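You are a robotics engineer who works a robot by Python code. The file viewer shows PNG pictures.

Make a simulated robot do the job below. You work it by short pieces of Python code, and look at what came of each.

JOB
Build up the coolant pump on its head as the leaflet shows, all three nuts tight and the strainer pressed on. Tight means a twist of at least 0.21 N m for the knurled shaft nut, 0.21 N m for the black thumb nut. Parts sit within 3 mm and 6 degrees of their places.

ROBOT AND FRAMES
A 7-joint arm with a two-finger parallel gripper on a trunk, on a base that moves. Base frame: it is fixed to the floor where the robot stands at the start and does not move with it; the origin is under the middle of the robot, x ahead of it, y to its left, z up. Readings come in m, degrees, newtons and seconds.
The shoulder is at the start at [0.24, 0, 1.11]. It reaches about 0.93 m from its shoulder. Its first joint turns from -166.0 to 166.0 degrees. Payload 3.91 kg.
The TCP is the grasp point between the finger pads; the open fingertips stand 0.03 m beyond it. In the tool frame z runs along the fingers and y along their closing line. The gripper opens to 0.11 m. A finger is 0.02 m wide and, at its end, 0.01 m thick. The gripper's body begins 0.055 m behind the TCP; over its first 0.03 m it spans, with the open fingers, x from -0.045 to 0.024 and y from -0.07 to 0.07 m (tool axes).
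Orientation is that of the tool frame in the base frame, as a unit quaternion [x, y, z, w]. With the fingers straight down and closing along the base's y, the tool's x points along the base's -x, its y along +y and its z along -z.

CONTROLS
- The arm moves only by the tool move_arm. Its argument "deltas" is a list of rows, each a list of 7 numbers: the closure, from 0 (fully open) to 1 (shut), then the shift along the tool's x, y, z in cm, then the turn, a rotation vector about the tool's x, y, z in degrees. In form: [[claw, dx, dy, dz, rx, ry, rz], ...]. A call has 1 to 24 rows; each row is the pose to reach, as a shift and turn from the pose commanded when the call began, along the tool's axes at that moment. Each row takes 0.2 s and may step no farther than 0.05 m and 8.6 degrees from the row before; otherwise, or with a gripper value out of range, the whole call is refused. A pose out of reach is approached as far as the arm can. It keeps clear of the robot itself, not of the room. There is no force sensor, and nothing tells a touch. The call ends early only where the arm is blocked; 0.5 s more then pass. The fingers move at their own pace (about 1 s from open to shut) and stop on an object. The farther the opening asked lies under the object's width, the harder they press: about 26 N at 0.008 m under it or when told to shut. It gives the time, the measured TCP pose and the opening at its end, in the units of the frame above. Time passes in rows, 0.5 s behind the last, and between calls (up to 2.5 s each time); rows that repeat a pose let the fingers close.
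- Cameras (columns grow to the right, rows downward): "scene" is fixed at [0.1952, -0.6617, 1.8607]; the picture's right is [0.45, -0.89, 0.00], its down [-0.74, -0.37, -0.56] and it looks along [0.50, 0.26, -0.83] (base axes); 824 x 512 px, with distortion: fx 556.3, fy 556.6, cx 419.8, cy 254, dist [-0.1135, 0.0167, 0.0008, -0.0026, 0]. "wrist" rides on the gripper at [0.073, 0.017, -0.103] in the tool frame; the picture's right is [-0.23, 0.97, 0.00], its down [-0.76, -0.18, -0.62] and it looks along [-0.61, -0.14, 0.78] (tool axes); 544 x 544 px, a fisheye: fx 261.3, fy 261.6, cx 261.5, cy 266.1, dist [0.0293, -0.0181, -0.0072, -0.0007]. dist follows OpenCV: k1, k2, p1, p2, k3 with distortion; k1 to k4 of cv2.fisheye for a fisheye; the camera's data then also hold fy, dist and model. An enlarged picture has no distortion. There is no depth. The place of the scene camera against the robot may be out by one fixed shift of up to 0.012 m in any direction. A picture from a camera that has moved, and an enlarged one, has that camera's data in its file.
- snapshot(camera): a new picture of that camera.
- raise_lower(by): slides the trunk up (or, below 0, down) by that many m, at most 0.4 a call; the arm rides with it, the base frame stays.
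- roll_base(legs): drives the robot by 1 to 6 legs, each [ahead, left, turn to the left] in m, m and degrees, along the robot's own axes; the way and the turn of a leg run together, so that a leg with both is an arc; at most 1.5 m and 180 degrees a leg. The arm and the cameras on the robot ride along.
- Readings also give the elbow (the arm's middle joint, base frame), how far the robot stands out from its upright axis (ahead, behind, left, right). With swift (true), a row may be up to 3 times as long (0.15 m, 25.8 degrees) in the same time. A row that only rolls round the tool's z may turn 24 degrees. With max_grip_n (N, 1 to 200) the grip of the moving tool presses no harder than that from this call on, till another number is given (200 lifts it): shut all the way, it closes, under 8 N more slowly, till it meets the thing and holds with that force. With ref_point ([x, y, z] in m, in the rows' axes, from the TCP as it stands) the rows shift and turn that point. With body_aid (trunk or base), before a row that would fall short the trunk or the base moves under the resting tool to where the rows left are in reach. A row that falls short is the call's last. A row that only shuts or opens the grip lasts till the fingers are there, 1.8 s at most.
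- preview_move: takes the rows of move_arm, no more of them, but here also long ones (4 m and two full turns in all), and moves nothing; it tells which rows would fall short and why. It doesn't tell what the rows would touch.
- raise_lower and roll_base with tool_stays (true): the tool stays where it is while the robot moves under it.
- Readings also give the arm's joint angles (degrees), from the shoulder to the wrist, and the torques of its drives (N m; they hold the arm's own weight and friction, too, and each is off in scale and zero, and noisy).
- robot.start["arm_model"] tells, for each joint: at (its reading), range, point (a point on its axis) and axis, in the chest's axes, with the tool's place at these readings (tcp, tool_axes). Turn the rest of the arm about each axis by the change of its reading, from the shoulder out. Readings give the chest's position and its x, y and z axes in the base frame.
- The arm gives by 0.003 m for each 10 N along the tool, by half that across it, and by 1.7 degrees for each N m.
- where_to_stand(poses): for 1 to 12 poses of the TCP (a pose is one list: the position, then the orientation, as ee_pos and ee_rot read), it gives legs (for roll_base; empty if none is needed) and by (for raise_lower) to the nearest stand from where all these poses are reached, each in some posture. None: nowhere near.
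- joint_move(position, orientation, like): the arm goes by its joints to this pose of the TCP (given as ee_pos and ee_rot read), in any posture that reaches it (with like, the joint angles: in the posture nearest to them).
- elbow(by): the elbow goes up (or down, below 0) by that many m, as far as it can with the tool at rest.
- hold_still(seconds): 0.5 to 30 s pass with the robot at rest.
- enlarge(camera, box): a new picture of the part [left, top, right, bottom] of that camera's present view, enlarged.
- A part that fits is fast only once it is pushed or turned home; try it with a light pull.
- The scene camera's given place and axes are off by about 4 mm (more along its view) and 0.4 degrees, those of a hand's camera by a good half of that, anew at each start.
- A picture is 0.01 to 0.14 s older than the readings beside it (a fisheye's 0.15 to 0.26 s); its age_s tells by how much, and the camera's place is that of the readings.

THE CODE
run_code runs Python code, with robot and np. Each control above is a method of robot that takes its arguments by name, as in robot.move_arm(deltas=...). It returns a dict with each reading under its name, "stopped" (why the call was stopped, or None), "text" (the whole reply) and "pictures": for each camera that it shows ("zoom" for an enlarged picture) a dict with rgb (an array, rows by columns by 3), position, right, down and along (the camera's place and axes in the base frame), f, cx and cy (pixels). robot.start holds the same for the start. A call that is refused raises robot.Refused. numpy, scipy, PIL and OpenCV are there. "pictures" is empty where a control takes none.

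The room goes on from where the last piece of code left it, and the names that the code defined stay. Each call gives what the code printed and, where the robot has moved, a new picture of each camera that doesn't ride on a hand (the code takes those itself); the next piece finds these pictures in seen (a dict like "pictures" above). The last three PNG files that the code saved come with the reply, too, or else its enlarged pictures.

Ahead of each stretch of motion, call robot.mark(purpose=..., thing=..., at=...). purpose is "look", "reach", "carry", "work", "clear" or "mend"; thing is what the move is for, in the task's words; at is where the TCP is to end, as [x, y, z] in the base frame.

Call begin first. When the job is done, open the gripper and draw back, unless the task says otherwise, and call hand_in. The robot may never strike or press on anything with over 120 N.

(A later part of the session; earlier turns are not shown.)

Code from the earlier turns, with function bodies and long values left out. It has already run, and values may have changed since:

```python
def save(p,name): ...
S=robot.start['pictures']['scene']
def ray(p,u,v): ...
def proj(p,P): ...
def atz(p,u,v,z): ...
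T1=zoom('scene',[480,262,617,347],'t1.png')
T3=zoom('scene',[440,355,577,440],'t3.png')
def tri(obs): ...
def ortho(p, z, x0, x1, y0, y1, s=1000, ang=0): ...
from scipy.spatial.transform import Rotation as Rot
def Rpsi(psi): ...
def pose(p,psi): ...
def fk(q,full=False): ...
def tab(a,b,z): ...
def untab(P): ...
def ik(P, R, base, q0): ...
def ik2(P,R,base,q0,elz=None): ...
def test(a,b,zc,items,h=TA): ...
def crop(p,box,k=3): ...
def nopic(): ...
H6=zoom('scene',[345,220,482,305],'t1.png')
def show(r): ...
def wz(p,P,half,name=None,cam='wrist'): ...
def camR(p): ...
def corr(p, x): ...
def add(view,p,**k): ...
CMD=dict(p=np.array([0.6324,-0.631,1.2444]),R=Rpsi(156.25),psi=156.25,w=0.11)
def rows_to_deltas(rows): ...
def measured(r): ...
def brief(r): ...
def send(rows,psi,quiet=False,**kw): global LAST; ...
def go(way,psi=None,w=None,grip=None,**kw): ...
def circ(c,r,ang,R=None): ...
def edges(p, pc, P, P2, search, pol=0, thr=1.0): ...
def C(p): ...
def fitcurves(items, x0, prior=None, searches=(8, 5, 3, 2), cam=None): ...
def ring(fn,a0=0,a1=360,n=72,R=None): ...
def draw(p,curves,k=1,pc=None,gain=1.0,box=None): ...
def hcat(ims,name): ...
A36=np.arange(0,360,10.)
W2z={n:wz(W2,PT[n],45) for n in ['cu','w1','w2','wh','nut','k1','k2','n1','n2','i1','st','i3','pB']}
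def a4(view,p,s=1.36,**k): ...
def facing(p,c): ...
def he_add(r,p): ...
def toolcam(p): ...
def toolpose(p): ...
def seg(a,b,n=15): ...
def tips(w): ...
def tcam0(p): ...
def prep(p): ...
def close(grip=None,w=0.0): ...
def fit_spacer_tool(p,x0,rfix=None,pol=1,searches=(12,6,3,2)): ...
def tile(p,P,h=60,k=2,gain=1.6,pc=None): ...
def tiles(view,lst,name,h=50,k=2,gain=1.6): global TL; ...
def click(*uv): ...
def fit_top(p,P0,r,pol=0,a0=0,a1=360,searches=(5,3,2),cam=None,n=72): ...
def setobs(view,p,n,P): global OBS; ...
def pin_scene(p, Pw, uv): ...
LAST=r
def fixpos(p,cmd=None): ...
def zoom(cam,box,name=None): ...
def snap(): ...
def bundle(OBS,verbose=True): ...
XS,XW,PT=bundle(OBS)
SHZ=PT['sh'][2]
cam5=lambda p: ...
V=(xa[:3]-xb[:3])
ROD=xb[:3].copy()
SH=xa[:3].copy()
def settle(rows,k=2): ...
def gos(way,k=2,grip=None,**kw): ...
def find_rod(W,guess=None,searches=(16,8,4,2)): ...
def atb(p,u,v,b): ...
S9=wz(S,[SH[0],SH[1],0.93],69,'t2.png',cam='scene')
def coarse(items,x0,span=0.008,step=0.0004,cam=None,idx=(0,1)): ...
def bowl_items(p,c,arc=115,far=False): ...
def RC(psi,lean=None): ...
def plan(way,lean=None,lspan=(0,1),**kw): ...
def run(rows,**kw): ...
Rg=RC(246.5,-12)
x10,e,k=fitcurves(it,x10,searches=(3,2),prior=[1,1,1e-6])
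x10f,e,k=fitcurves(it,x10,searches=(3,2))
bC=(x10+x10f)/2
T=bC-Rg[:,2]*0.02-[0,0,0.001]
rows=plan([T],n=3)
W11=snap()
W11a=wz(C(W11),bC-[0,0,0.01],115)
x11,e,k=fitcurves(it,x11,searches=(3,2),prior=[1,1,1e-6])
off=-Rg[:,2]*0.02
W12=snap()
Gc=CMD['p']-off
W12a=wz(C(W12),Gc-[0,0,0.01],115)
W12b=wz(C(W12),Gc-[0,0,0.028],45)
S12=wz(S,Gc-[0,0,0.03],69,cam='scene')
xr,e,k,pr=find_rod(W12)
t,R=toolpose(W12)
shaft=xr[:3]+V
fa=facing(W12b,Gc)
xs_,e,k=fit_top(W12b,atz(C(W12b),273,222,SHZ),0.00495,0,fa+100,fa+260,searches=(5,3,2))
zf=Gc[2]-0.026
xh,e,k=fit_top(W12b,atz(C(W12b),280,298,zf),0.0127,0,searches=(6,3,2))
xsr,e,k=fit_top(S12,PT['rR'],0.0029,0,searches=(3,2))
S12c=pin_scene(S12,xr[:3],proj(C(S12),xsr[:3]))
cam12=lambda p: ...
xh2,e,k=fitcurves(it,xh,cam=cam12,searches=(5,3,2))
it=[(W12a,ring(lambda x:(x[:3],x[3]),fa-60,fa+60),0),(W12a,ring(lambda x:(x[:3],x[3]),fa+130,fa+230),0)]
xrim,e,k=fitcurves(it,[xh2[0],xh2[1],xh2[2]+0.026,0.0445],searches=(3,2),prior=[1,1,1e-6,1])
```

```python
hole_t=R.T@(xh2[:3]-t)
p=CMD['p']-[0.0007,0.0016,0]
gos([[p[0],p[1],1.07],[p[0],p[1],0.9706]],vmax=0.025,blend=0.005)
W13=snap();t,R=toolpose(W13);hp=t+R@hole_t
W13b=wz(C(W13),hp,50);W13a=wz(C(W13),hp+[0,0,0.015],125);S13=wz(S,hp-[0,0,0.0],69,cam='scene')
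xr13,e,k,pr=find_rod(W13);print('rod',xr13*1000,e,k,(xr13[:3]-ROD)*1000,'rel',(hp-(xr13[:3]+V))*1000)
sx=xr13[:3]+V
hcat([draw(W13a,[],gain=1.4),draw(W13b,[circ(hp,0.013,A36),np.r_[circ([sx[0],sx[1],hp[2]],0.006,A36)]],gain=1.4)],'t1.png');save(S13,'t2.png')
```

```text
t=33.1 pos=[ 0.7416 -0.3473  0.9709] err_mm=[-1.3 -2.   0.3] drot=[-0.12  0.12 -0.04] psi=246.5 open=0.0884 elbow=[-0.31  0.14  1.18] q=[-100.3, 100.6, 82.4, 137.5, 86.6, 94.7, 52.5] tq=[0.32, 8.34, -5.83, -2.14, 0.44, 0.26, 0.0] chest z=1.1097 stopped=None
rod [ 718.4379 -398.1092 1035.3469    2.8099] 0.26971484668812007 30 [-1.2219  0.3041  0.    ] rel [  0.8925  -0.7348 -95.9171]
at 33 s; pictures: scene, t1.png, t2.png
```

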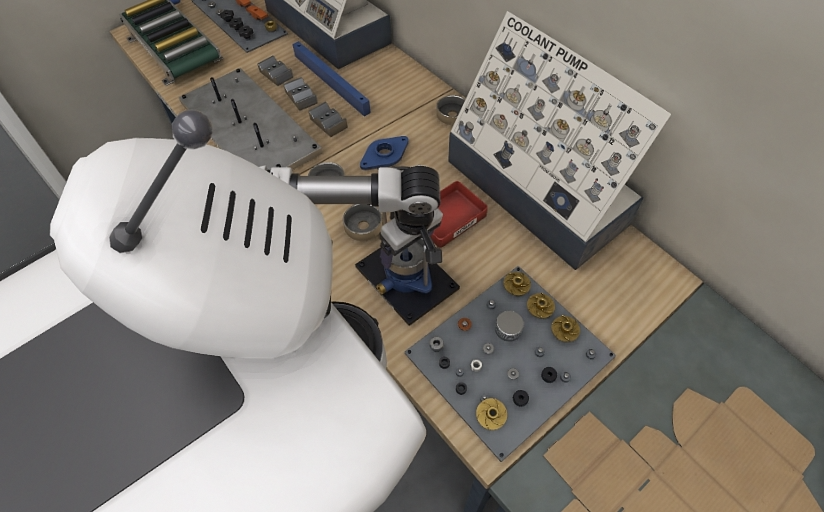

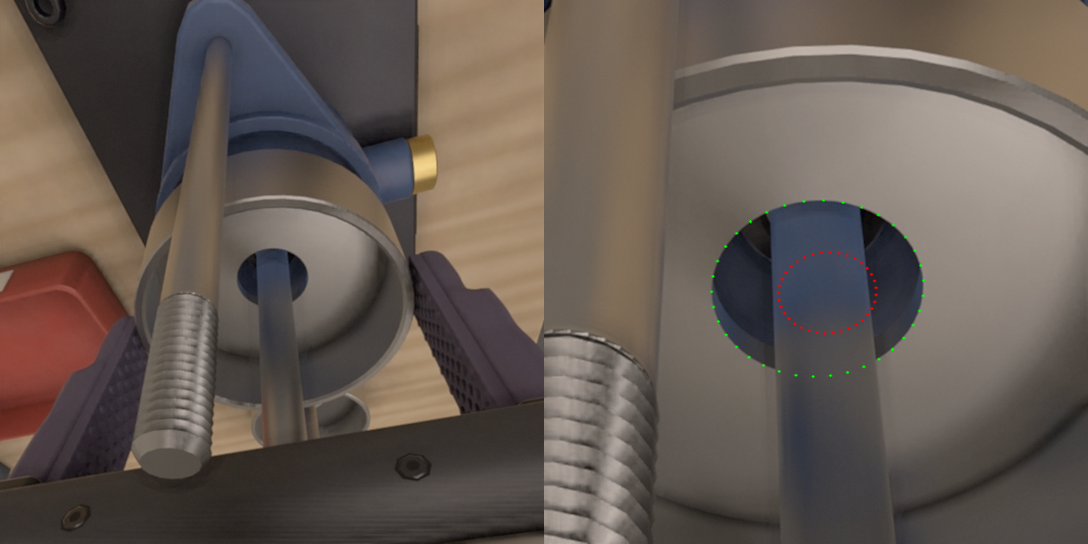

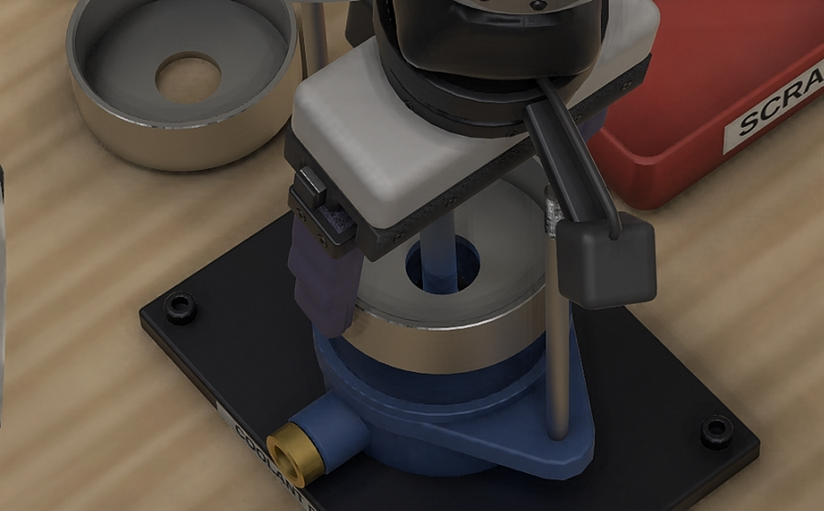

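```python
def sil(pc,fn,z0,z1,side,n=30):
    o=pc['position']
    def g(x):
        c,r=fn(x);c=np.array(c[:2],float);d=o[:2]-c;L=np.linalg.norm(d);d/=L;th=side*np.arccos(r/L)
        e=np.array([d[0]*np.cos(th)-d[1]*np.sin(th),d[0]*np.sin(th)+d[1]*np.cos(th)]);z=np.linspace(z0,z1,n)
        P=np.c_[np.tile(c+r*e,(n,1)),z];return P,P+np.r_[e*1e-4,0]
    return g
def rel_hole(Wp,Sp,hp,zr=(-0.002,0.008),rh=0.013,show=None):
    # hole in each camera at the same height, then the shaft's outline against it
    out=[];ims=[]
    for p in (Wp,Sp):
        fa=facing(p,hp);it=[(p,ring(lambda x:(x[:3],x[3]),fa-135,fa+135),0)]
        x=coarse(it,[*hp,rh],0.003,0.0002);x,e,k=fitcurves(it,x,prior=[1,1,1e-6,1],searches=(3,2))
        d=C(p)['position'][:2]-x[:2];d/=np.linalg.norm(d);lat=np.array([-d[1],d[0]])
        it2=[(p,sil(C(p),lambda y,x=x,lat=lat:(x[:2]+lat*y[0],y[1]),hp[2]+zr[0],hp[2]+zr[1],s),0) for s in (1,-1)]
        best=None
        for y0 in np.arange(-0.002,0.0021,0.0005):
            y,e2,k2=fitcurves(it2,[y0,0.006],searches=(2.5,2),prior=[1,0.0003])
            sc=k2-200*abs(y[1]-0.006)*1000/5-20*e2
            if best is None or sc>best[0]: best=(sc,y,e2,k2)
        _,y,e2,k2=best;print('hole',x*1000,round(e,2),'shaft lateral',y*1000,round(e2,2),k2,lat)
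        out.append((lat,y[0]));u,v=proj(C(p),hp);h=130 if p is Wp else 52
        ims.append(draw(p,[it[0][1](x)[0]]+[i[1](y)[0] for i in it2],2 if p is Wp else 5,gain=1.6,box=[int(q) for q in (u-h,v-h,u+h,v+h)]))
    if show: hcat(ims,show)
    return np.linalg.solve(np.array([o[0] for o in out]),np.array([o[1] for o in out]))
d=rel_hole(W13b,S13,hp,show='t1.png');print('shaft - hole',d*1000)
print(toolpose(dict(W13,position=W13['raw']))[0]-CMD['p'])
```

```text
hole [ 744.8985 -340.38    923.9138   12.9074] 0.07 shaft lateral [-0.3621  5.8817] 0.06 60 [ 0.8275 -0.5615]
hole [ 744.1411 -341.7486  923.9138   12.8933] 0.06 shaft lateral [-1.3073  6.0144] 0.05 60 [ 0.5073 -0.8618]
shaft - hole [0.9853 2.0969]
[-0.0004 -0.0009 -0.0001]
at 33 s; pictures: t1.png
```

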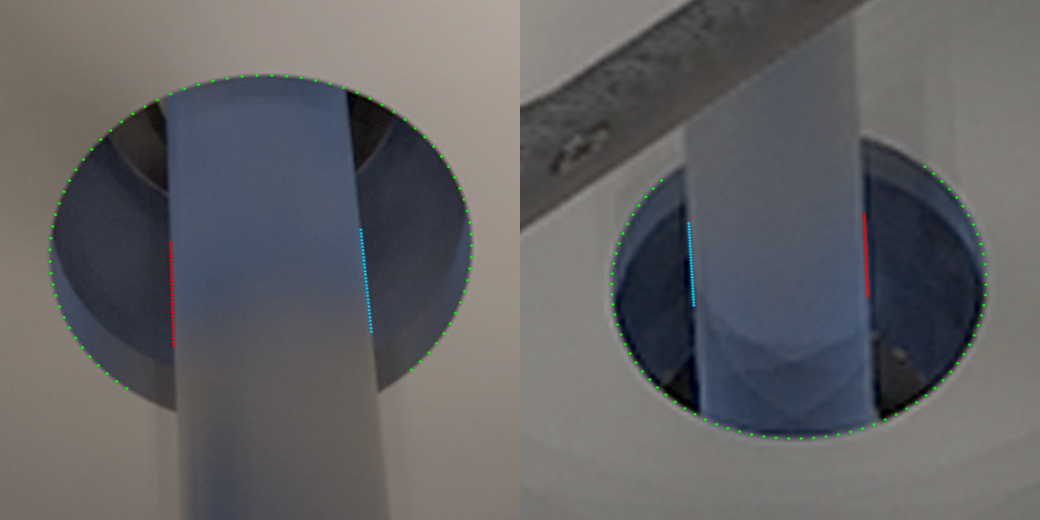

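```python
gos([CMD['p']+[d[0],d[1],0]],k=1)
W14=snap();t,R=toolpose(W14);hp=t+R@hole_t
W14b=wz(C(W14),hp,50);S14=wz(S,hp,69,cam='scene')
d=rel_hole(W14b,S14,hp,show='t1.png');print('shaft - hole',d*1000)
```

```text
t=33.9 pos=[ 0.7442 -0.3447  0.9701] err_mm=[ 0.4 -1.5 -0.5] drot=[-0.12  0.12 -0.04] psi=246.5 open=0.0884 elbow=[-0.31  0.14  1.18] q=[-100.5, 100.5, 82.5, 137.1, 86.8, 94.6, 53.0] tq=[0.83, 8.42, -5.78, -1.94, 0.36, 0.27, 0.04] chest z=1.1097 stopped=None
hole [ 745.8082 -338.3221  923.9058   12.9022] 0.07 shaft lateral [-0.1246  6.0246] 0.06 60 [ 0.8298 -0.5581]
hole [ 745.7523 -339.5717  923.9058   12.9082] 0.06 shaft lateral [-0.2803  6.0402] 0.06 60 [ 0.5087 -0.8609]
shaft - hole [0.1141 0.393 ]
at 34 s; pictures: scene, t1.png
```

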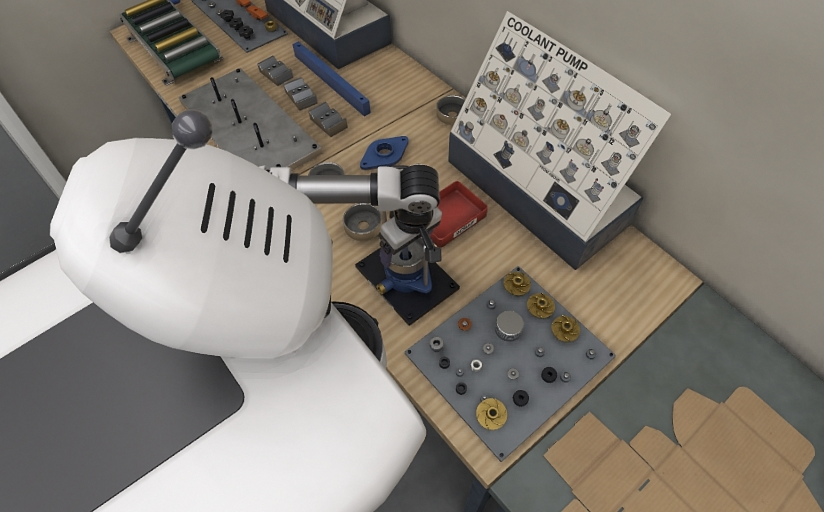

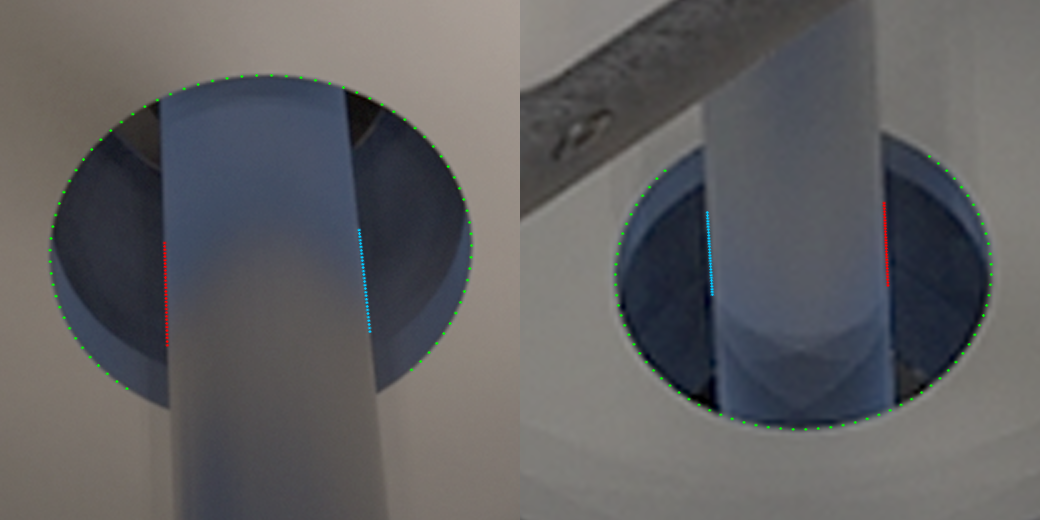

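```python
robot.mark(purpose='clear',thing='first stage bowl',at=[float(v) for v in CMD['p']+[0,0,0.11]])
send([(CMD['p'],CMD['R'],0.098)],CMD['psi'])
W15=snap();W15a=wz(C(W15),[SH[0],SH[1],0.905],100);S15=wz(S,[SH[0],SH[1],0.905],69,'t2.png',cam='scene')
hcat([draw(W15a,[],gain=1.4)],'t1.png')
```

```text
t=34.7 pos=[ 0.745  -0.3447  0.9712] err_mm=[ 1.2 -1.5  0.6] drot=[-0.12  0.12 -0.04] psi=246.5 open=0.0978 elbow=[-0.31  0.14  1.18] q=[-100.6, 100.5, 82.4, 137.1, 86.7, 94.7, 53.2] tq=[0.21, 8.43, -5.14, -1.52, 0.24, 0.17, -0.02] chest z=1.1097 stopped=None
at 35 s; pictures: scene, t2.png, t1.png
```

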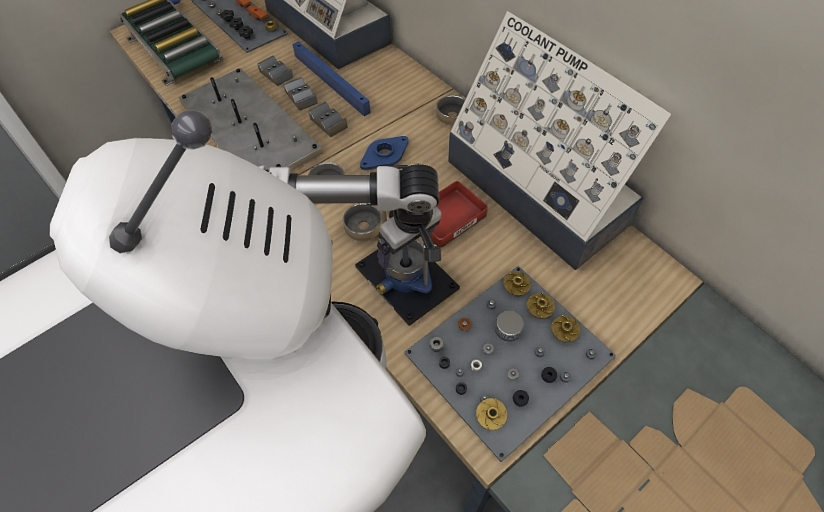

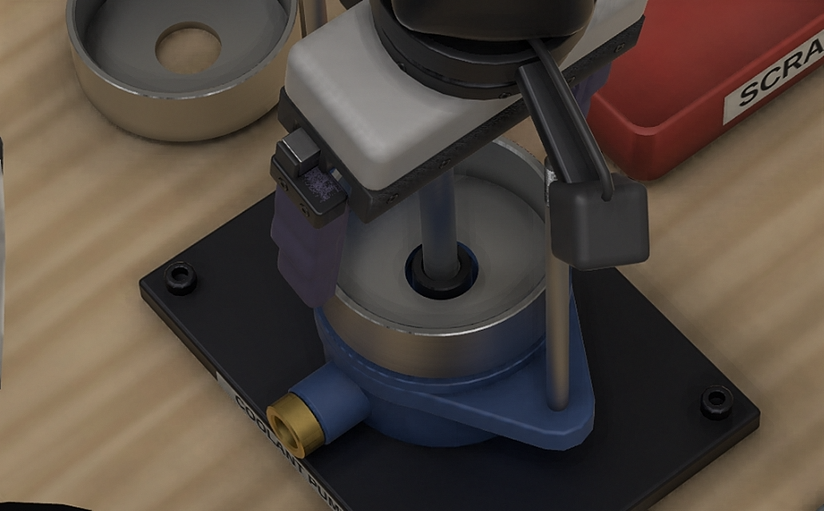

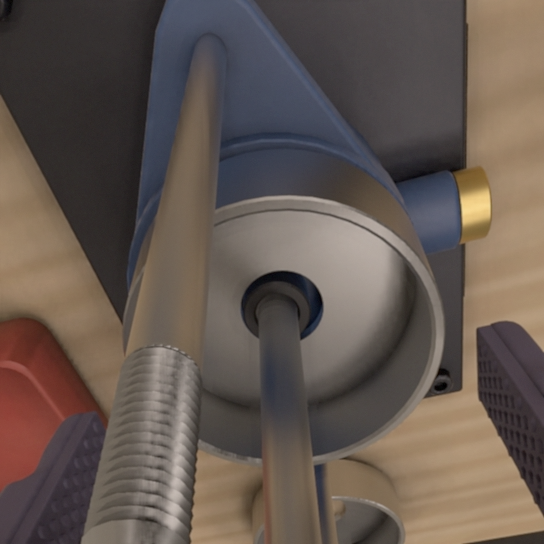

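```python
xsc,e,k=fit_top(H6,PT['sh'],0.0049,0,searches=(3,2));AX=xsc[:2].copy();print(xsc)
def z_on_axis(p,u,v,ax=None):
    ax=AX if ax is None else ax
    pc=C(p);d=ray(pc,u,v);o=pc['position'];s=((ax-o[:2])@d[:2])/(d[:2]@d[:2]);return (o+s*d)[2]
def fit_axis(p,z0,r0,a0,a1,pol=0,ax=None,searches=(4,3,2),rfix=False):
    ax=AX if ax is None else ax
    fa=facing(p,np.r_[ax,z0]);it=[(p,ring(lambda x:([ax[0],ax[1],x[0]],x[1]),fa+a0,fa+a1),pol)]
    x,e,k=fitcurves(it,[z0,r0],searches=searches,prior=[1,1e-6 if rfix else 1]);return x,e,it[0][1](x)[0]
x1,e,c1=fit_axis(H6,z_on_axis(H6,366,268),0.006,-80,80,rfix=True);print('floor',x1,e)
x2,e,c2=fit_axis(H6,z_on_axis(H6,367,262),0.0412,-100,60,pol=1);print('rim in',x2,e)
x3,e,c3=fit_axis(S9,z_on_axis(S9,442,308),0.0105,-80,80,pol=0,rfix=True);print('spacer',x3,e)
x4_,e,c4=fit_axis(S15,z_on_axis(S15,442,269),0.0129,-130,130);print('hole',x4_,e)
x5,e,c5=fit_axis(S15,x4_[0]+0.026,0.0443,-50,50,pol=-1,rfix=True);print('rim',x5,e)
hcat([draw(H6,[c1,c2],2,box=(220,140,520,390),gain=1.4),draw(S15,[c4,c5,circ([*AX,x5[0]],0.0443,A36)],2,box=(300,130,600,400),gain=1.4)],'t1.png')
```

```text
[ 0.7448 -0.3398  1.0198  0.0049]
floor [0.8906 0.006 ] 0.25062285645989035
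rim in [0.8961 0.0417] 0.17441730226695196
spacer [0.9021 0.0105] 0.5583706057390638
hole [0.9    0.0131] 0.46633617940687433
rim [0.9256 0.0443] 0.26047838864280926
at 35 s; pictures: t1.png
```

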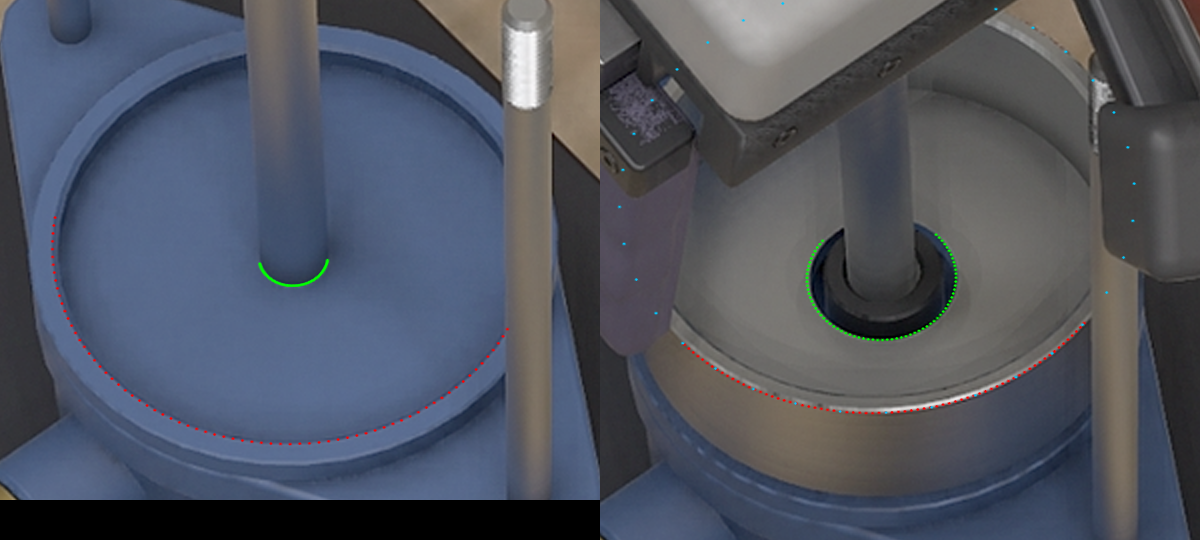

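```python
W15b=wz(C(W15),tab(-0.02,-0.04,0.9),45);W15c=wz(C(W15),[SH[0],SH[1],0.9],45)
hcat([draw(W15b,[],gain=1.5),draw(W15c,[],gain=1.5)],'t1.png')
hcat([draw(S15,[],4,box=(300,290,590,420),gain=1.5)],'t2.png')
hcat([draw(S12,[],4,box=(300,290,590,420),gain=1.5)],'t3.png')
```

```text
at 35 s; pictures: t1.png, t2.png, t3.png
```

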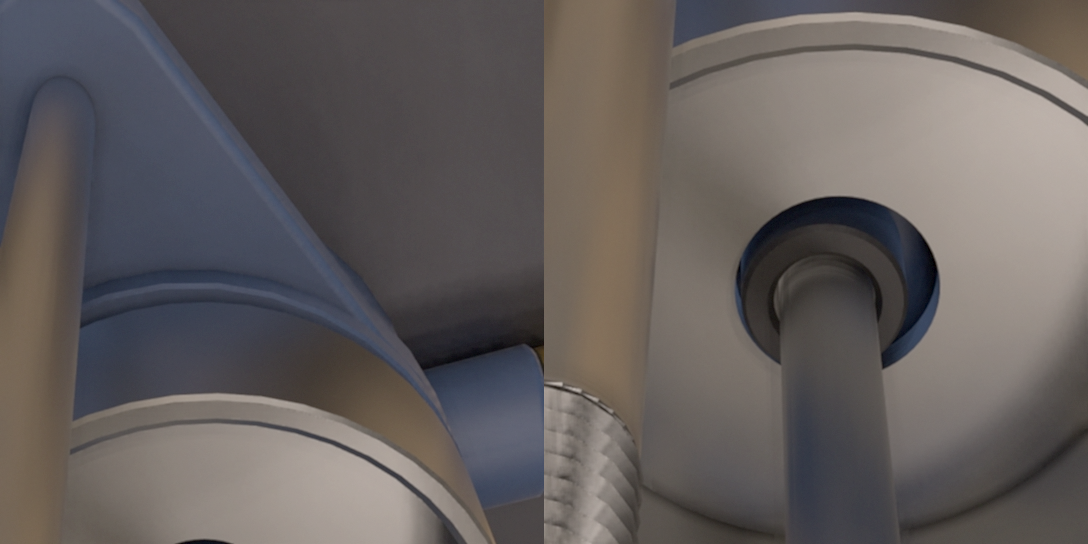

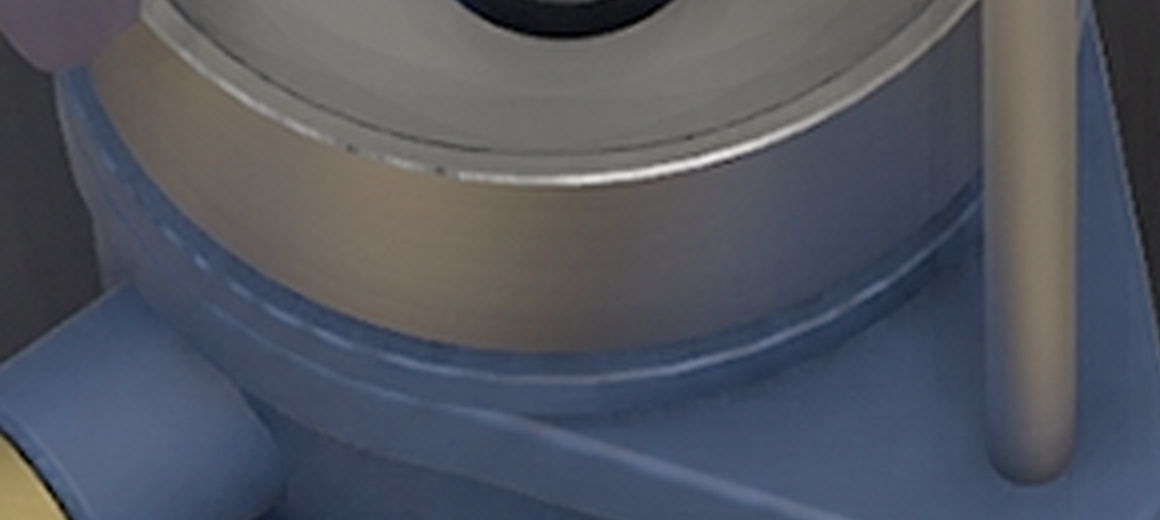

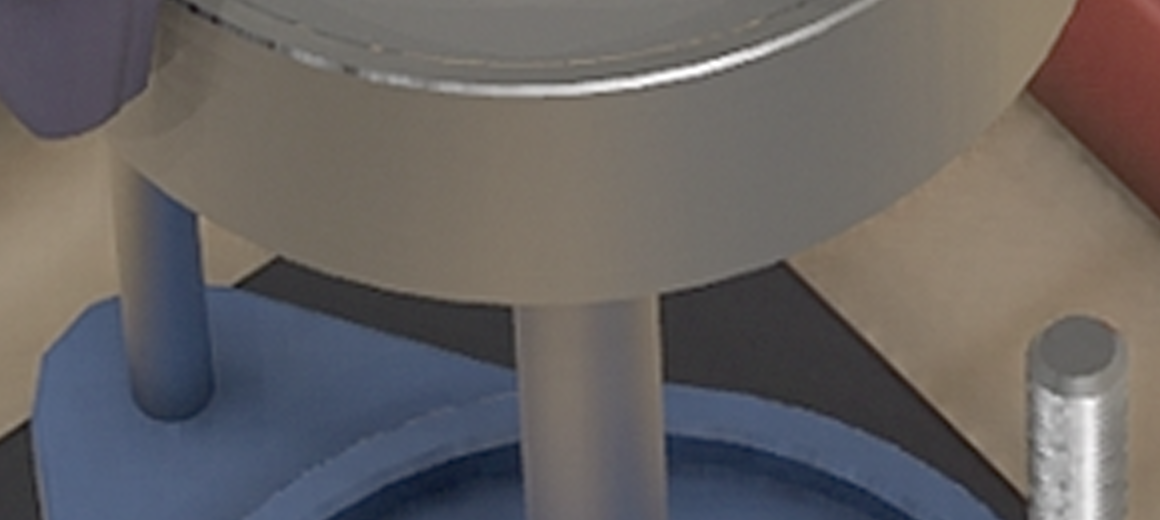

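```python
r=robot.hold_still(seconds=0.5);LAST=r
W16=snap();W16a=wz(C(W16),[SH[0],SH[1],0.905],100);W16c=wz(C(W16),[SH[0],SH[1],0.9],45);S16=wz(S,[SH[0],SH[1],0.905],69,cam='scene')
print(np.abs(S16['rgb'].astype(float)-S15['rgb']).mean())
hcat([draw(W15c,[],gain=1.5,box=(150,150,450,450)),draw(W16c,[],gain=1.5,box=(150,150,450,450)),draw(S15,[],3,gain=1.5,box=(392,220,492,320)),draw(S16,[],3,gain=1.5,box=(392,220,492,320))],'t1.png')
d=rel_hole(W16c,S16,np.array([SH[0],SH[1],0.899]),zr=(0.012,0.025),show='t2.png');print('shaft - hole',d*1000)
```

```text
1.0398466741397983
hole [ 745.7063 -339.9155  899.       12.7795] 0.11 shaft lateral [-0.698   5.9625] 0.19 60 [ 0.8248 -0.5655]
hole [ 745.3791 -339.828   899.       12.8952] 0.05 shaft lateral [-0.2924  5.9471] 0.19 60 [ 0.5086 -0.861 ]
shaft - hole [-1.0312 -0.2696]
at 35 s; pictures: scene, t1.png, t2.png
```

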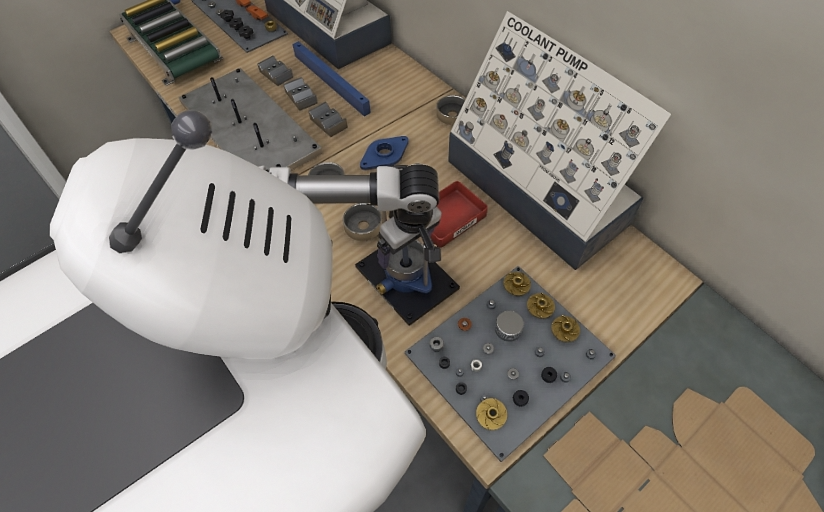

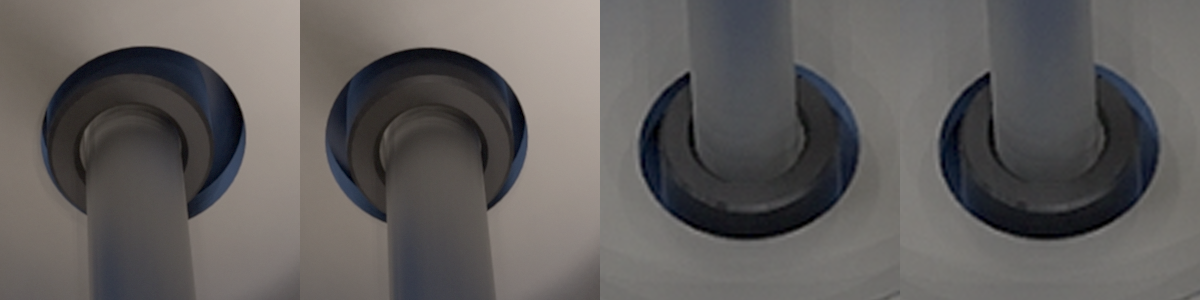

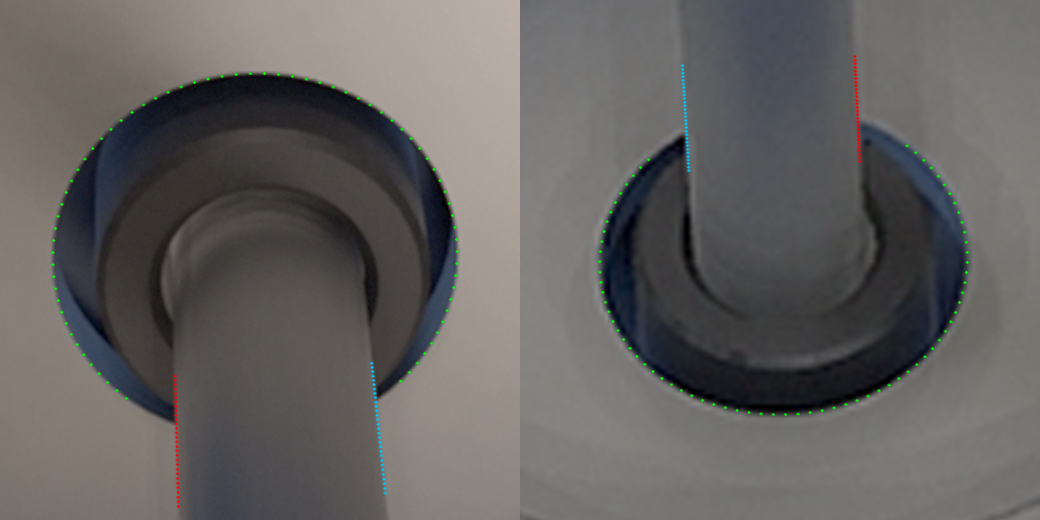

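```python
def tring(fn,a0,a1,n=60):
    ang=np.linspace(a0,a1,n)
    def g(x):
        c,dz,r,tl=fn(x);Rm=Rot.from_rotvec([tl[0],tl[1],0]).as_matrix();c=np.array(c)+Rm@[0,0,dz]
        return circ(c,r,ang,Rm),circ(c,r+1e-4,ang,Rm)
    return g
fa=facing(W16a,np.r_[AX,0.92])
W16r=wz(C(W16),[SH[0],SH[1],0.92],85)
# x: hole centre, tilts, rim radius, rim height
F=lambda dz,r:(lambda x:(x[:3],x[6] if dz else 0,x[5] if dz else x[7],x[3:5]))
it=[(W16c,tring(F(0,0),fa-135,fa+135),0),(W16r,tring(F(1,0),fa+205,fa+370,80),-1),(W16r,tring(F(1,0),fa+50,fa+75,12),-1),(W16r,tring(F(1,0),fa+135,fa+165,15),-1)]
x,e,k=fitcurves(it,[0.7457,-0.3399,0.899,0,0,0.0443,0.026,0.0128],searches=(4,3,2),prior=[1,1,1e-6,1,1,1,1,1]);print(x[:3]*1000,np.degrees(x[3:5]),x[5:]*1000,e,k)
hcat([draw(W16r,[i[1](x)[0] for i in it[1:]],2,gain=1.4,box=(60,60,500,480))],'t1.png')
```

```text
[ 745.7225 -339.8929  899.    ] [0.5825 0.3911] [43.8363 25.8237 12.778 ] 0.3006485282944999 135
at 35 s; pictures: t1.png
```

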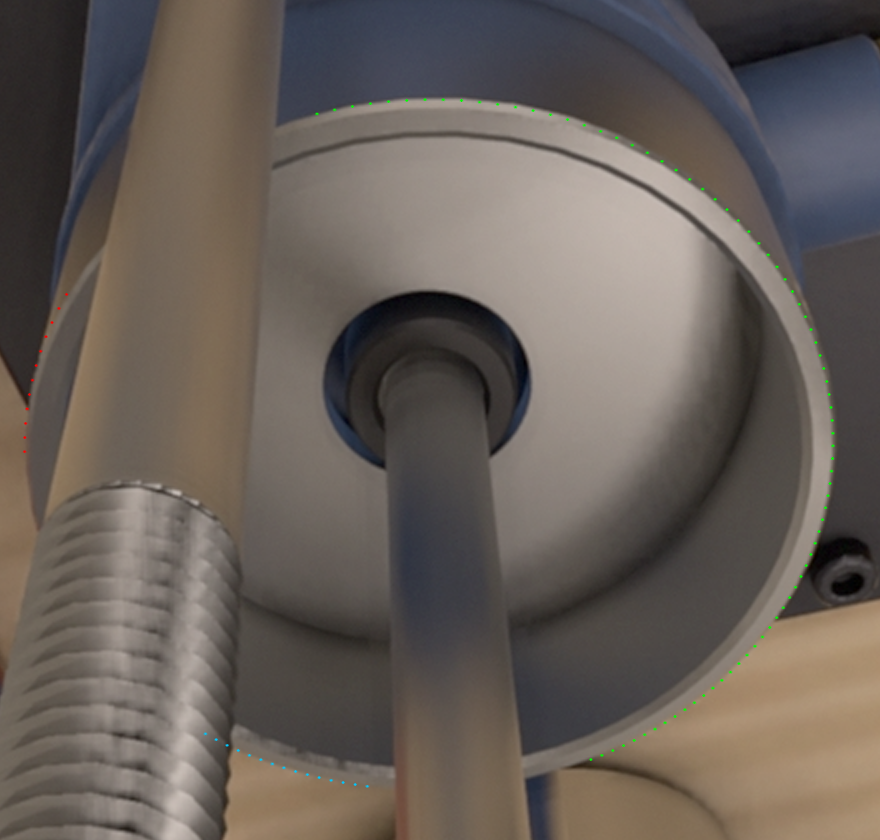

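```python
pI=W2z['i1'];c=PT['i1'].copy();print(c)
IT={}
for n,p,uv in [('i0',T3,(315,335)),('i1',T1,(224,107)),('i2',T1,(367,238)),('i3',T1,(517,376))]:
    c=atz(C(p),*uv,0.866);fs=facing(p,c)
    it=[(p,ring(lambda x:([x[0],x[1],x[2]],x[3]),fs-90,fs+90),1),(p,ring(lambda x:([x[0],x[1],0.847],x[4]),fs-75,fs+75),0),(p,ring(lambda x:([x[0],x[1],x[5]],x[4]),fs+100,fs+260),0)]
    x,e,k=fitcurves(it,[*c,0.0063,0.029,0.850],searches=(8,5,3,2));print(n,x*1000,e,k);IT[n]=(x,it)
hcat([draw(T1,[i[1](IT['i3'][0])[0] for i in IT['i3'][1]],3,box=(415,300,615,490)),draw(pI,[],2,gain=1.3,box=(80,90,430,375))],'t1.png')
```

```text
[ 0.8288 -0.5611  0.8704]
i0 [ 544.1674 -626.4618  867.2542    7.0835   25.8515  865.7203] 0.2863847426188192 180
i1 [ 833.5983 -560.5594  863.5668    7.2735   28.9487  850.0008] 0.14530204464216728 215
i2 [ 807.5122 -625.1564  860.5844    7.2784   29.3463  846.5271] 0.10026214545739966 215
i3 [ 777.7891 -690.1435  862.942     6.8596   28.8238  850.5313] 0.26253627738759355 214
at 35 s; pictures: t1.png
```

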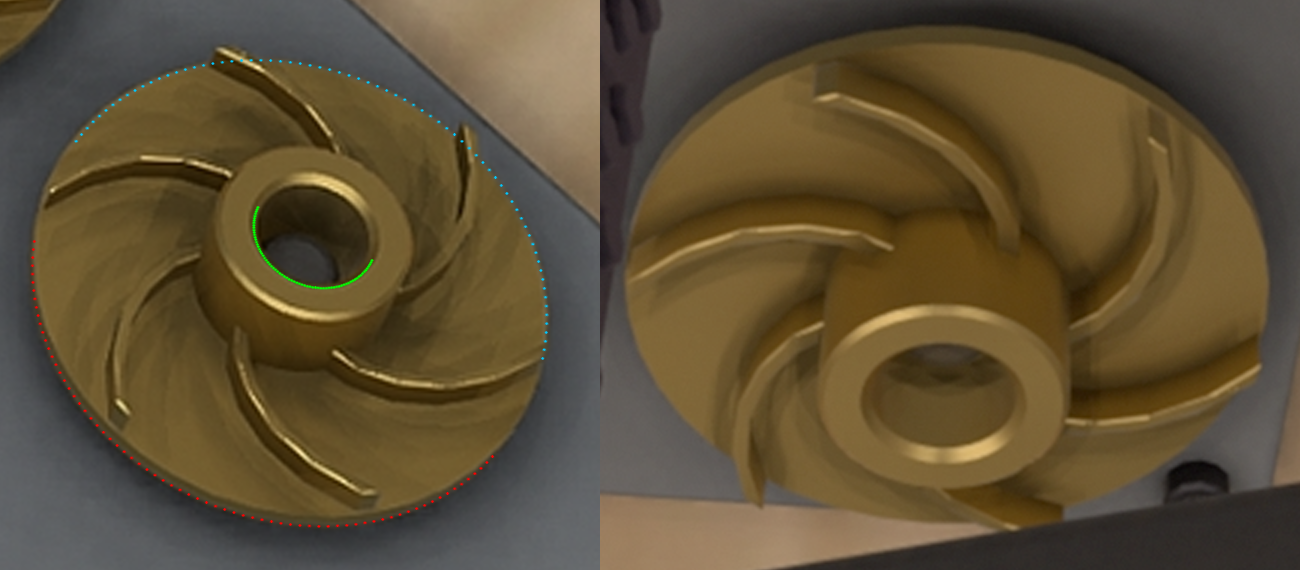

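```python
c=atz(C(T1),517,376,0.866);print(c)
robot.mark(purpose='reach',thing='first impeller',at=[c[0],c[1],0.887])
p0=CMD['p']
rows=settle(plan([[p0[0],p0[1],1.10],tab(0.1,-0.22,1.05),[c[0],c[1],0.915]],w=0.036,wat=0.3,lean=0,lspan=(0.3,0.85),blend=[0.03,0.08],vmax=0.047))
run(rows)
W17=snap();he_add(LAST,W17);W17a=wz(C(W17),c-[0,0,0.005],62);S17=wz(S,[SH[0],SH[1],0.92],69,cam='scene');S17b=wz(S,c,69,cam='scene')
hcat([draw(W17a,[c],gain=1.3),draw(S17b,[c],box=(200,0,650,511))],'t1.png');save(S17,'t2.png')
```

```text
[ 0.7761 -0.6891  0.866 ]
t=38.9 pos=[ 0.776  -0.6913  0.9142] err_mm=[-0.1 -2.2 -0.8] drot=[ 0.22 -0.13  0.24] psi=246.5 open=0.0367 elbow=[0.   0.01 1.17] q=[-43.8, 100.2, 95.5, 113.0, 82.8, 81.2, 21.4] tq=[-0.53, 10.43, -6.32, -0.78, 0.07, -0.07, -0.02] chest z=1.1113 stopped=None
at 39 s; pictures: scene, t1.png, t2.png
```

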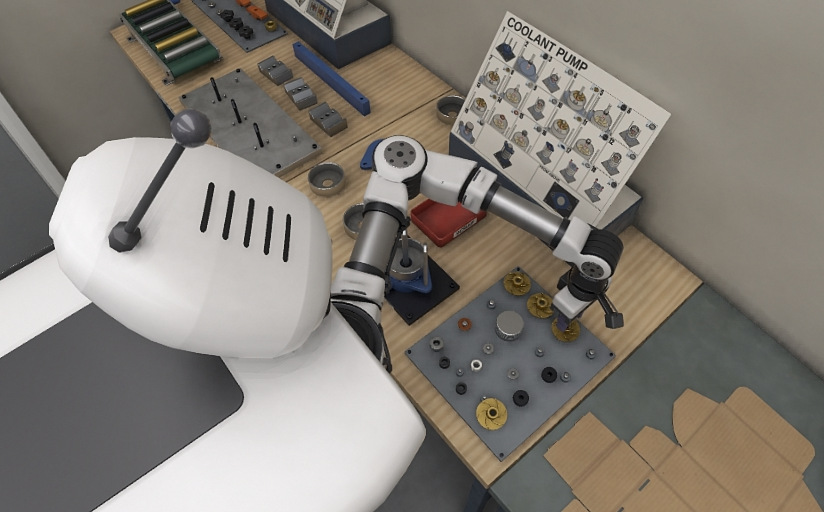

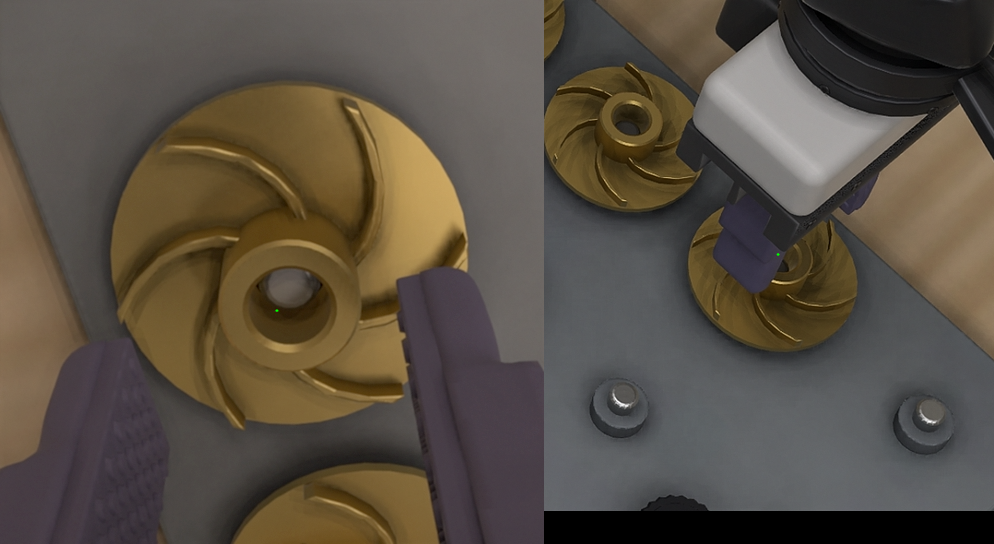

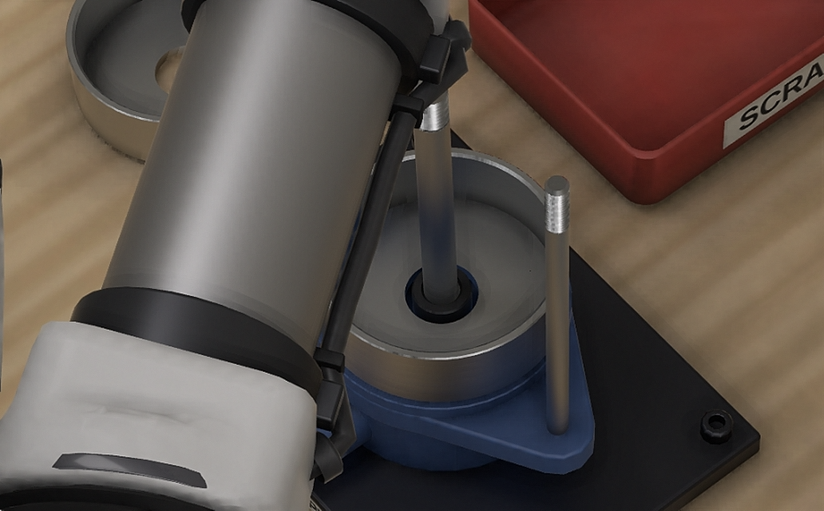

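```python
P0=atz(C(W17a),290,307,0.864);fa=facing(W17a,P0);fs=facing(T1,P0)
def imp_items(p,c,far=True):
    fa=facing(p,c)
    return [(p,ring(lambda x:(x[:3],x[3])),0),(p,ring(lambda x:([x[0],x[1],x[2]-x[5]],x[4]),fa-60,fa+60),0),(p,ring(lambda x:([x[0],x[1],x[2]-x[6]],x[4]),fa+130,fa+230),0),(p,ring(lambda x:([x[0],x[1],x[2]-0.0008],x[7]),fa+110,fa+250),0)]
it=imp_items(W17a,P0)
x,e,k=fitcurves(it,[*P0,0.00725,0.029,0.016,0.0135,0.011],searches=(6,4,2),prior=[1,1,1e-6,1,1,1,1,1]);print(x*1000,e,k)
xs_,e,k=fit_top(T1,atz(C(T1),517,376,0.864),0.00725,0,searches=(3,2));print('scene',xs_*1000,e)
print(tri([(C(W17a),*proj(C(W17a),x[:3])),(C(T1),*proj(C(T1),xs_[:3]))]))
# vane top at the hub and at the tip
def z_on_cyl(p,u,v,c,r,near=True):
    pc=C(p);d=ray(pc,u,v);o=pc['position'];a=d[:2]@d[:2];b=2*(o[:2]-c[:2])@d[:2];cc=(o[:2]-c[:2])@(o[:2]-c[:2])-r*r
    s=(-b+(-1 if near else 1)*np.sqrt(b*b-4*a*cc))/(2*a);return (o+s*d)[2]
print('vane at hub',z_on_cyl(W17a,300,217,x,0.011)-x[2])
fs=facing(S17,np.r_[AX,0.92])
it2=[(S17,tring(F(0,0),fs-135,fs+135),0),(S17,tring(F(1,0),fs-40,fs+50),-1),(S17,tring(F(1,0),fs+115,fs+170),0)]
y,e,k=fitcurves(it2,[0.7457,-0.3397,0.898,0,0,0.0443,0.026,0.0129],searches=(4,3,2),prior=[1,1,1e-6,1,1,1e-6,1e-6,1]);print(y[:3]*1000,np.degrees(y[3:5]),y[5:]*1000,e,k)
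hcat([draw(W17a,[i[1](x)[0] for i in it],gain=1.3),draw(S17,[i[1](y)[0] for i in it2],2,box=(320,130,600,400))],'t1.png')
```

```text
[ 774.6505 -687.8865  864.        6.7903   30.0692   11.8731   12.628    11.9088] 0.3044159281920642 278
scene [ 777.6205 -690.002   864.        7.2225] 0.11735961994187392
(array([ 0.7732, -0.6901,  0.8707]), [np.float64(0.0005359205571804158), np.float64(0.0005359205571804029)])
vane at hub -0.0091204347373115
[ 745.8729 -339.5332  898.    ] [-0.0923 -0.1191] [44.3    26.     12.8895] 0.12756890310041774 176
at 39 s; pictures: t1.png
```

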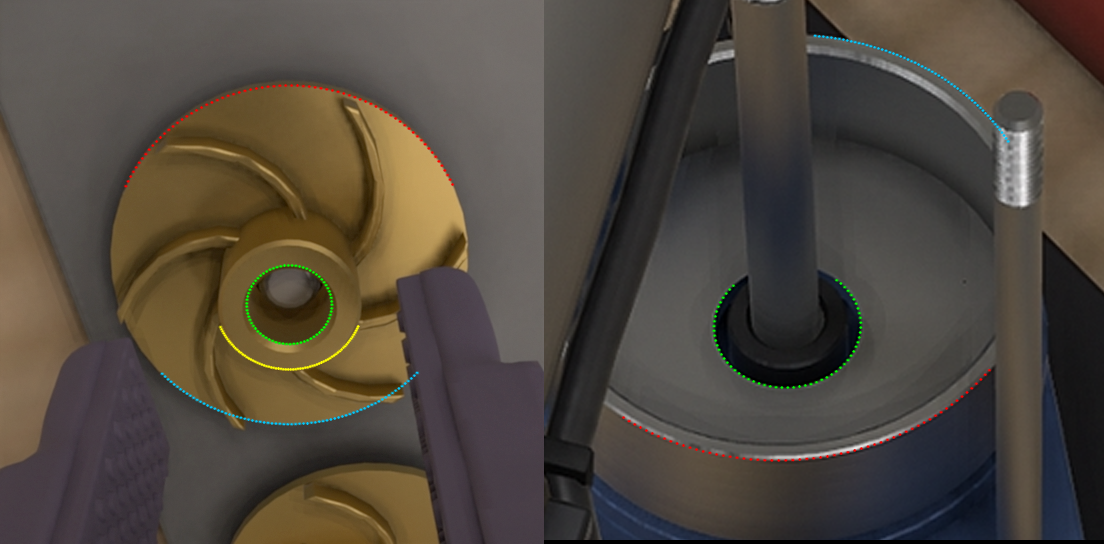

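```python
def imp_items(p,c):
    fa=facing(p,c)
    return [(p,ring(lambda x:(x[:3],0.00722),fa+110,fa+250,40),0),(p,ring(lambda x:(x[:3],0.00722),fa-60,fa+60,40),0),(p,ring(lambda x:([x[0],x[1],x[2]-x[4]],x[3]),fa-70,fa+70),0),(p,ring(lambda x:([x[0],x[1],x[2]-x[4]],x[3]),fa+130,fa+230),0),(p,ring(lambda x:([x[0],x[1],x[2]-0.0008],x[5]),fa+110,fa+250),0)]
P0=atz(C(W17a),289.5,307,0.8705);it=imp_items(W17a,P0)
x,e,k=fitcurves(it,[*P0,0.029,0.0122,0.0115],searches=(2,1.5),prior=[1,1,1e-6,1,1,1]);print(x*1000,e,k)
T=np.array([x[0],x[1],0.894])
rows=plan([[T[0],T[1],0.905],T],n=4,blend=0.005);rows.append((T,rows[-1][1],0.0,246.5,0))
run(rows,max_grip_n=26)
W18=snap();t,R=toolpose(W18);W18a=wz(C(W18),t+R@[0,0,0.028],65)
P0=t+R@[0,0,0.0235];it=imp_items(W18a,P0);x0=np.r_[P0,x[3:]];x0=coarse(it,x0,0.003,0.0002)
x18,e,k=fitcurves(it,x0,searches=(3,2),prior=[1,1,1,1e-6,1e-6,1e-6]);print(x18*1000,e,k,'in tool',R.T@(x18[:3]-t)*1000)
hcat([draw(W17a,[i[1](x)[0] for i in imp_items(W17a,x[:3])],gain=1.3),draw(W18a,[i[1](x18)[0] for i in it],gain=1.3)],'t1.png')
```

```text
[ 773.2081 -689.7721  870.5      28.9952   13.6066   10.7722] 0.2442203006592798 286
t=40.7 pos=[ 0.7732 -0.6917  0.8943] err_mm=[-0.  -1.9  0.3] drot=[-0.03  0.25  0.09] psi=246.5 open=0.0204 elbow=[0.01 0.01 1.16] q=[-43.2, 98.6, 97.6, 112.9, 84.6, 79.7, 21.1] tq=[0.17, 10.43, -6.43, -1.81, 0.38, -0.13, 0.02] chest z=1.1113 stopped=None
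[ 773.4416 -688.81    870.1748   28.9952   13.6066   10.7722] 0.3137577619577414 262 in tool [-1.0429  0.0466 23.8229]
at 41 s; pictures: scene, t1.png
```

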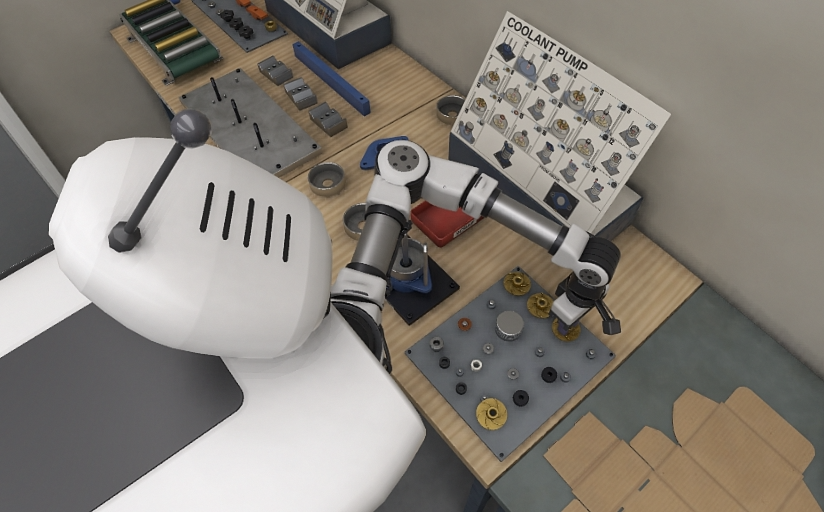

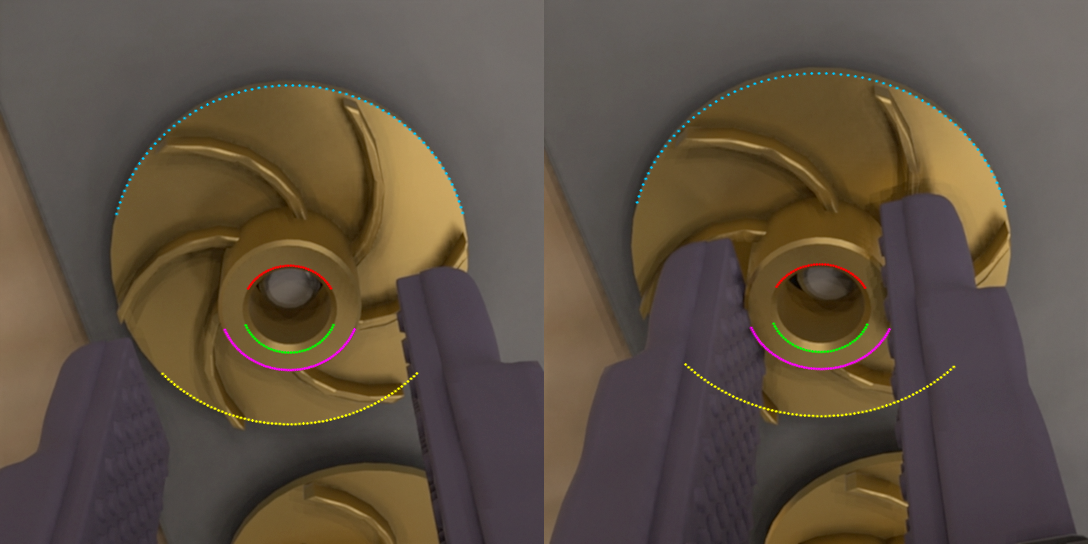

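```python
imp_t=R.T@(x18[:3]-t);IMP=x18[3:].copy()
def over(part_t,z,psi=246.5,lean=0,at=None):
    at=SH if at is None else at
    q=np.array([at[0],at[1],0])-RC(psi,lean)@part_t;q[2]=z;return q
T=over(imp_t,1.066)
robot.mark(purpose='carry',thing='first impeller',at=[T[0],T[1],0.972])
p0=CMD['p']
gos([[p0[0],p0[1],0.96],tab(0.07,-0.15,1.095),[T[0],T[1],1.10],T],blend=[0.04,0.06,0.02],vmax=0.045)
def look_imp(show='t1.png'):
    W=snap();t,R=toolpose(W);c=t+R@imp_t;Wa=wz(C(W),c-[0,0,0.02],75);Sp=wz(S,c-[0,0,0.03],69,cam='scene')
    it=imp_items(Wa,c);it=[it[0],it[1],it[2],it[4]];x0=coarse(it,np.r_[c,IMP],0.002,0.0002);x,e,k=fitcurves(it,x0,searches=(3,2),prior=[1,1,1e-6,1e-6,1e-6,1e-6])
    print('impeller',x[:3]*1000,round(e,2),'in tool',R.T@(x[:3]-t)*1000)
    xr,e,k,pr=find_rod(W);sx=xr[:3]+V;print('rod',(xr[:3]-ROD)*1000,round(xr[3]*1000,2),round(e,2),'shaft-part by rod',(sx-x[:3])[:2]*1000)
    return W,Wa,Sp,x,sx,it
W19,W19a,S19,x19,sx,it=look_imp()
hcat([draw(W19a,[i[1](x19)[0] for i in it]+[circ(sx,0.00495,A36)],gain=1.3),draw(S19,[circ(x19[:3]-[0,0,0.0136],0.029,A36)],box=(250,0,700,511))],'t1.png')
```

```text
t=44.2 pos=[ 0.7453 -0.3399  1.0652] err_mm=[ 0.5  1.  -0.8] drot=[-0.03  0.25  0.09] psi=246.5 open=0.0204 elbow=[-0.33  0.14  1.2 ] q=[-103.7, 103.0, 68.7, 127.0, 66.5, 98.6, 62.2] tq=[0.84, 8.44, -5.44, -2.64, 0.05, -0.06, -0.06] chest z=1.1107 stopped=None
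impeller [ 745.1349 -339.8324 1042.1752] 0.36 in tool [-1.118   0.0621 23.8228]
rod [-0.8341 -0.9661  0.    ] 2.96 0.12 shaft-part by rod [-0.7496 -1.0284]
at 44 s; pictures: scene, t1.png
```

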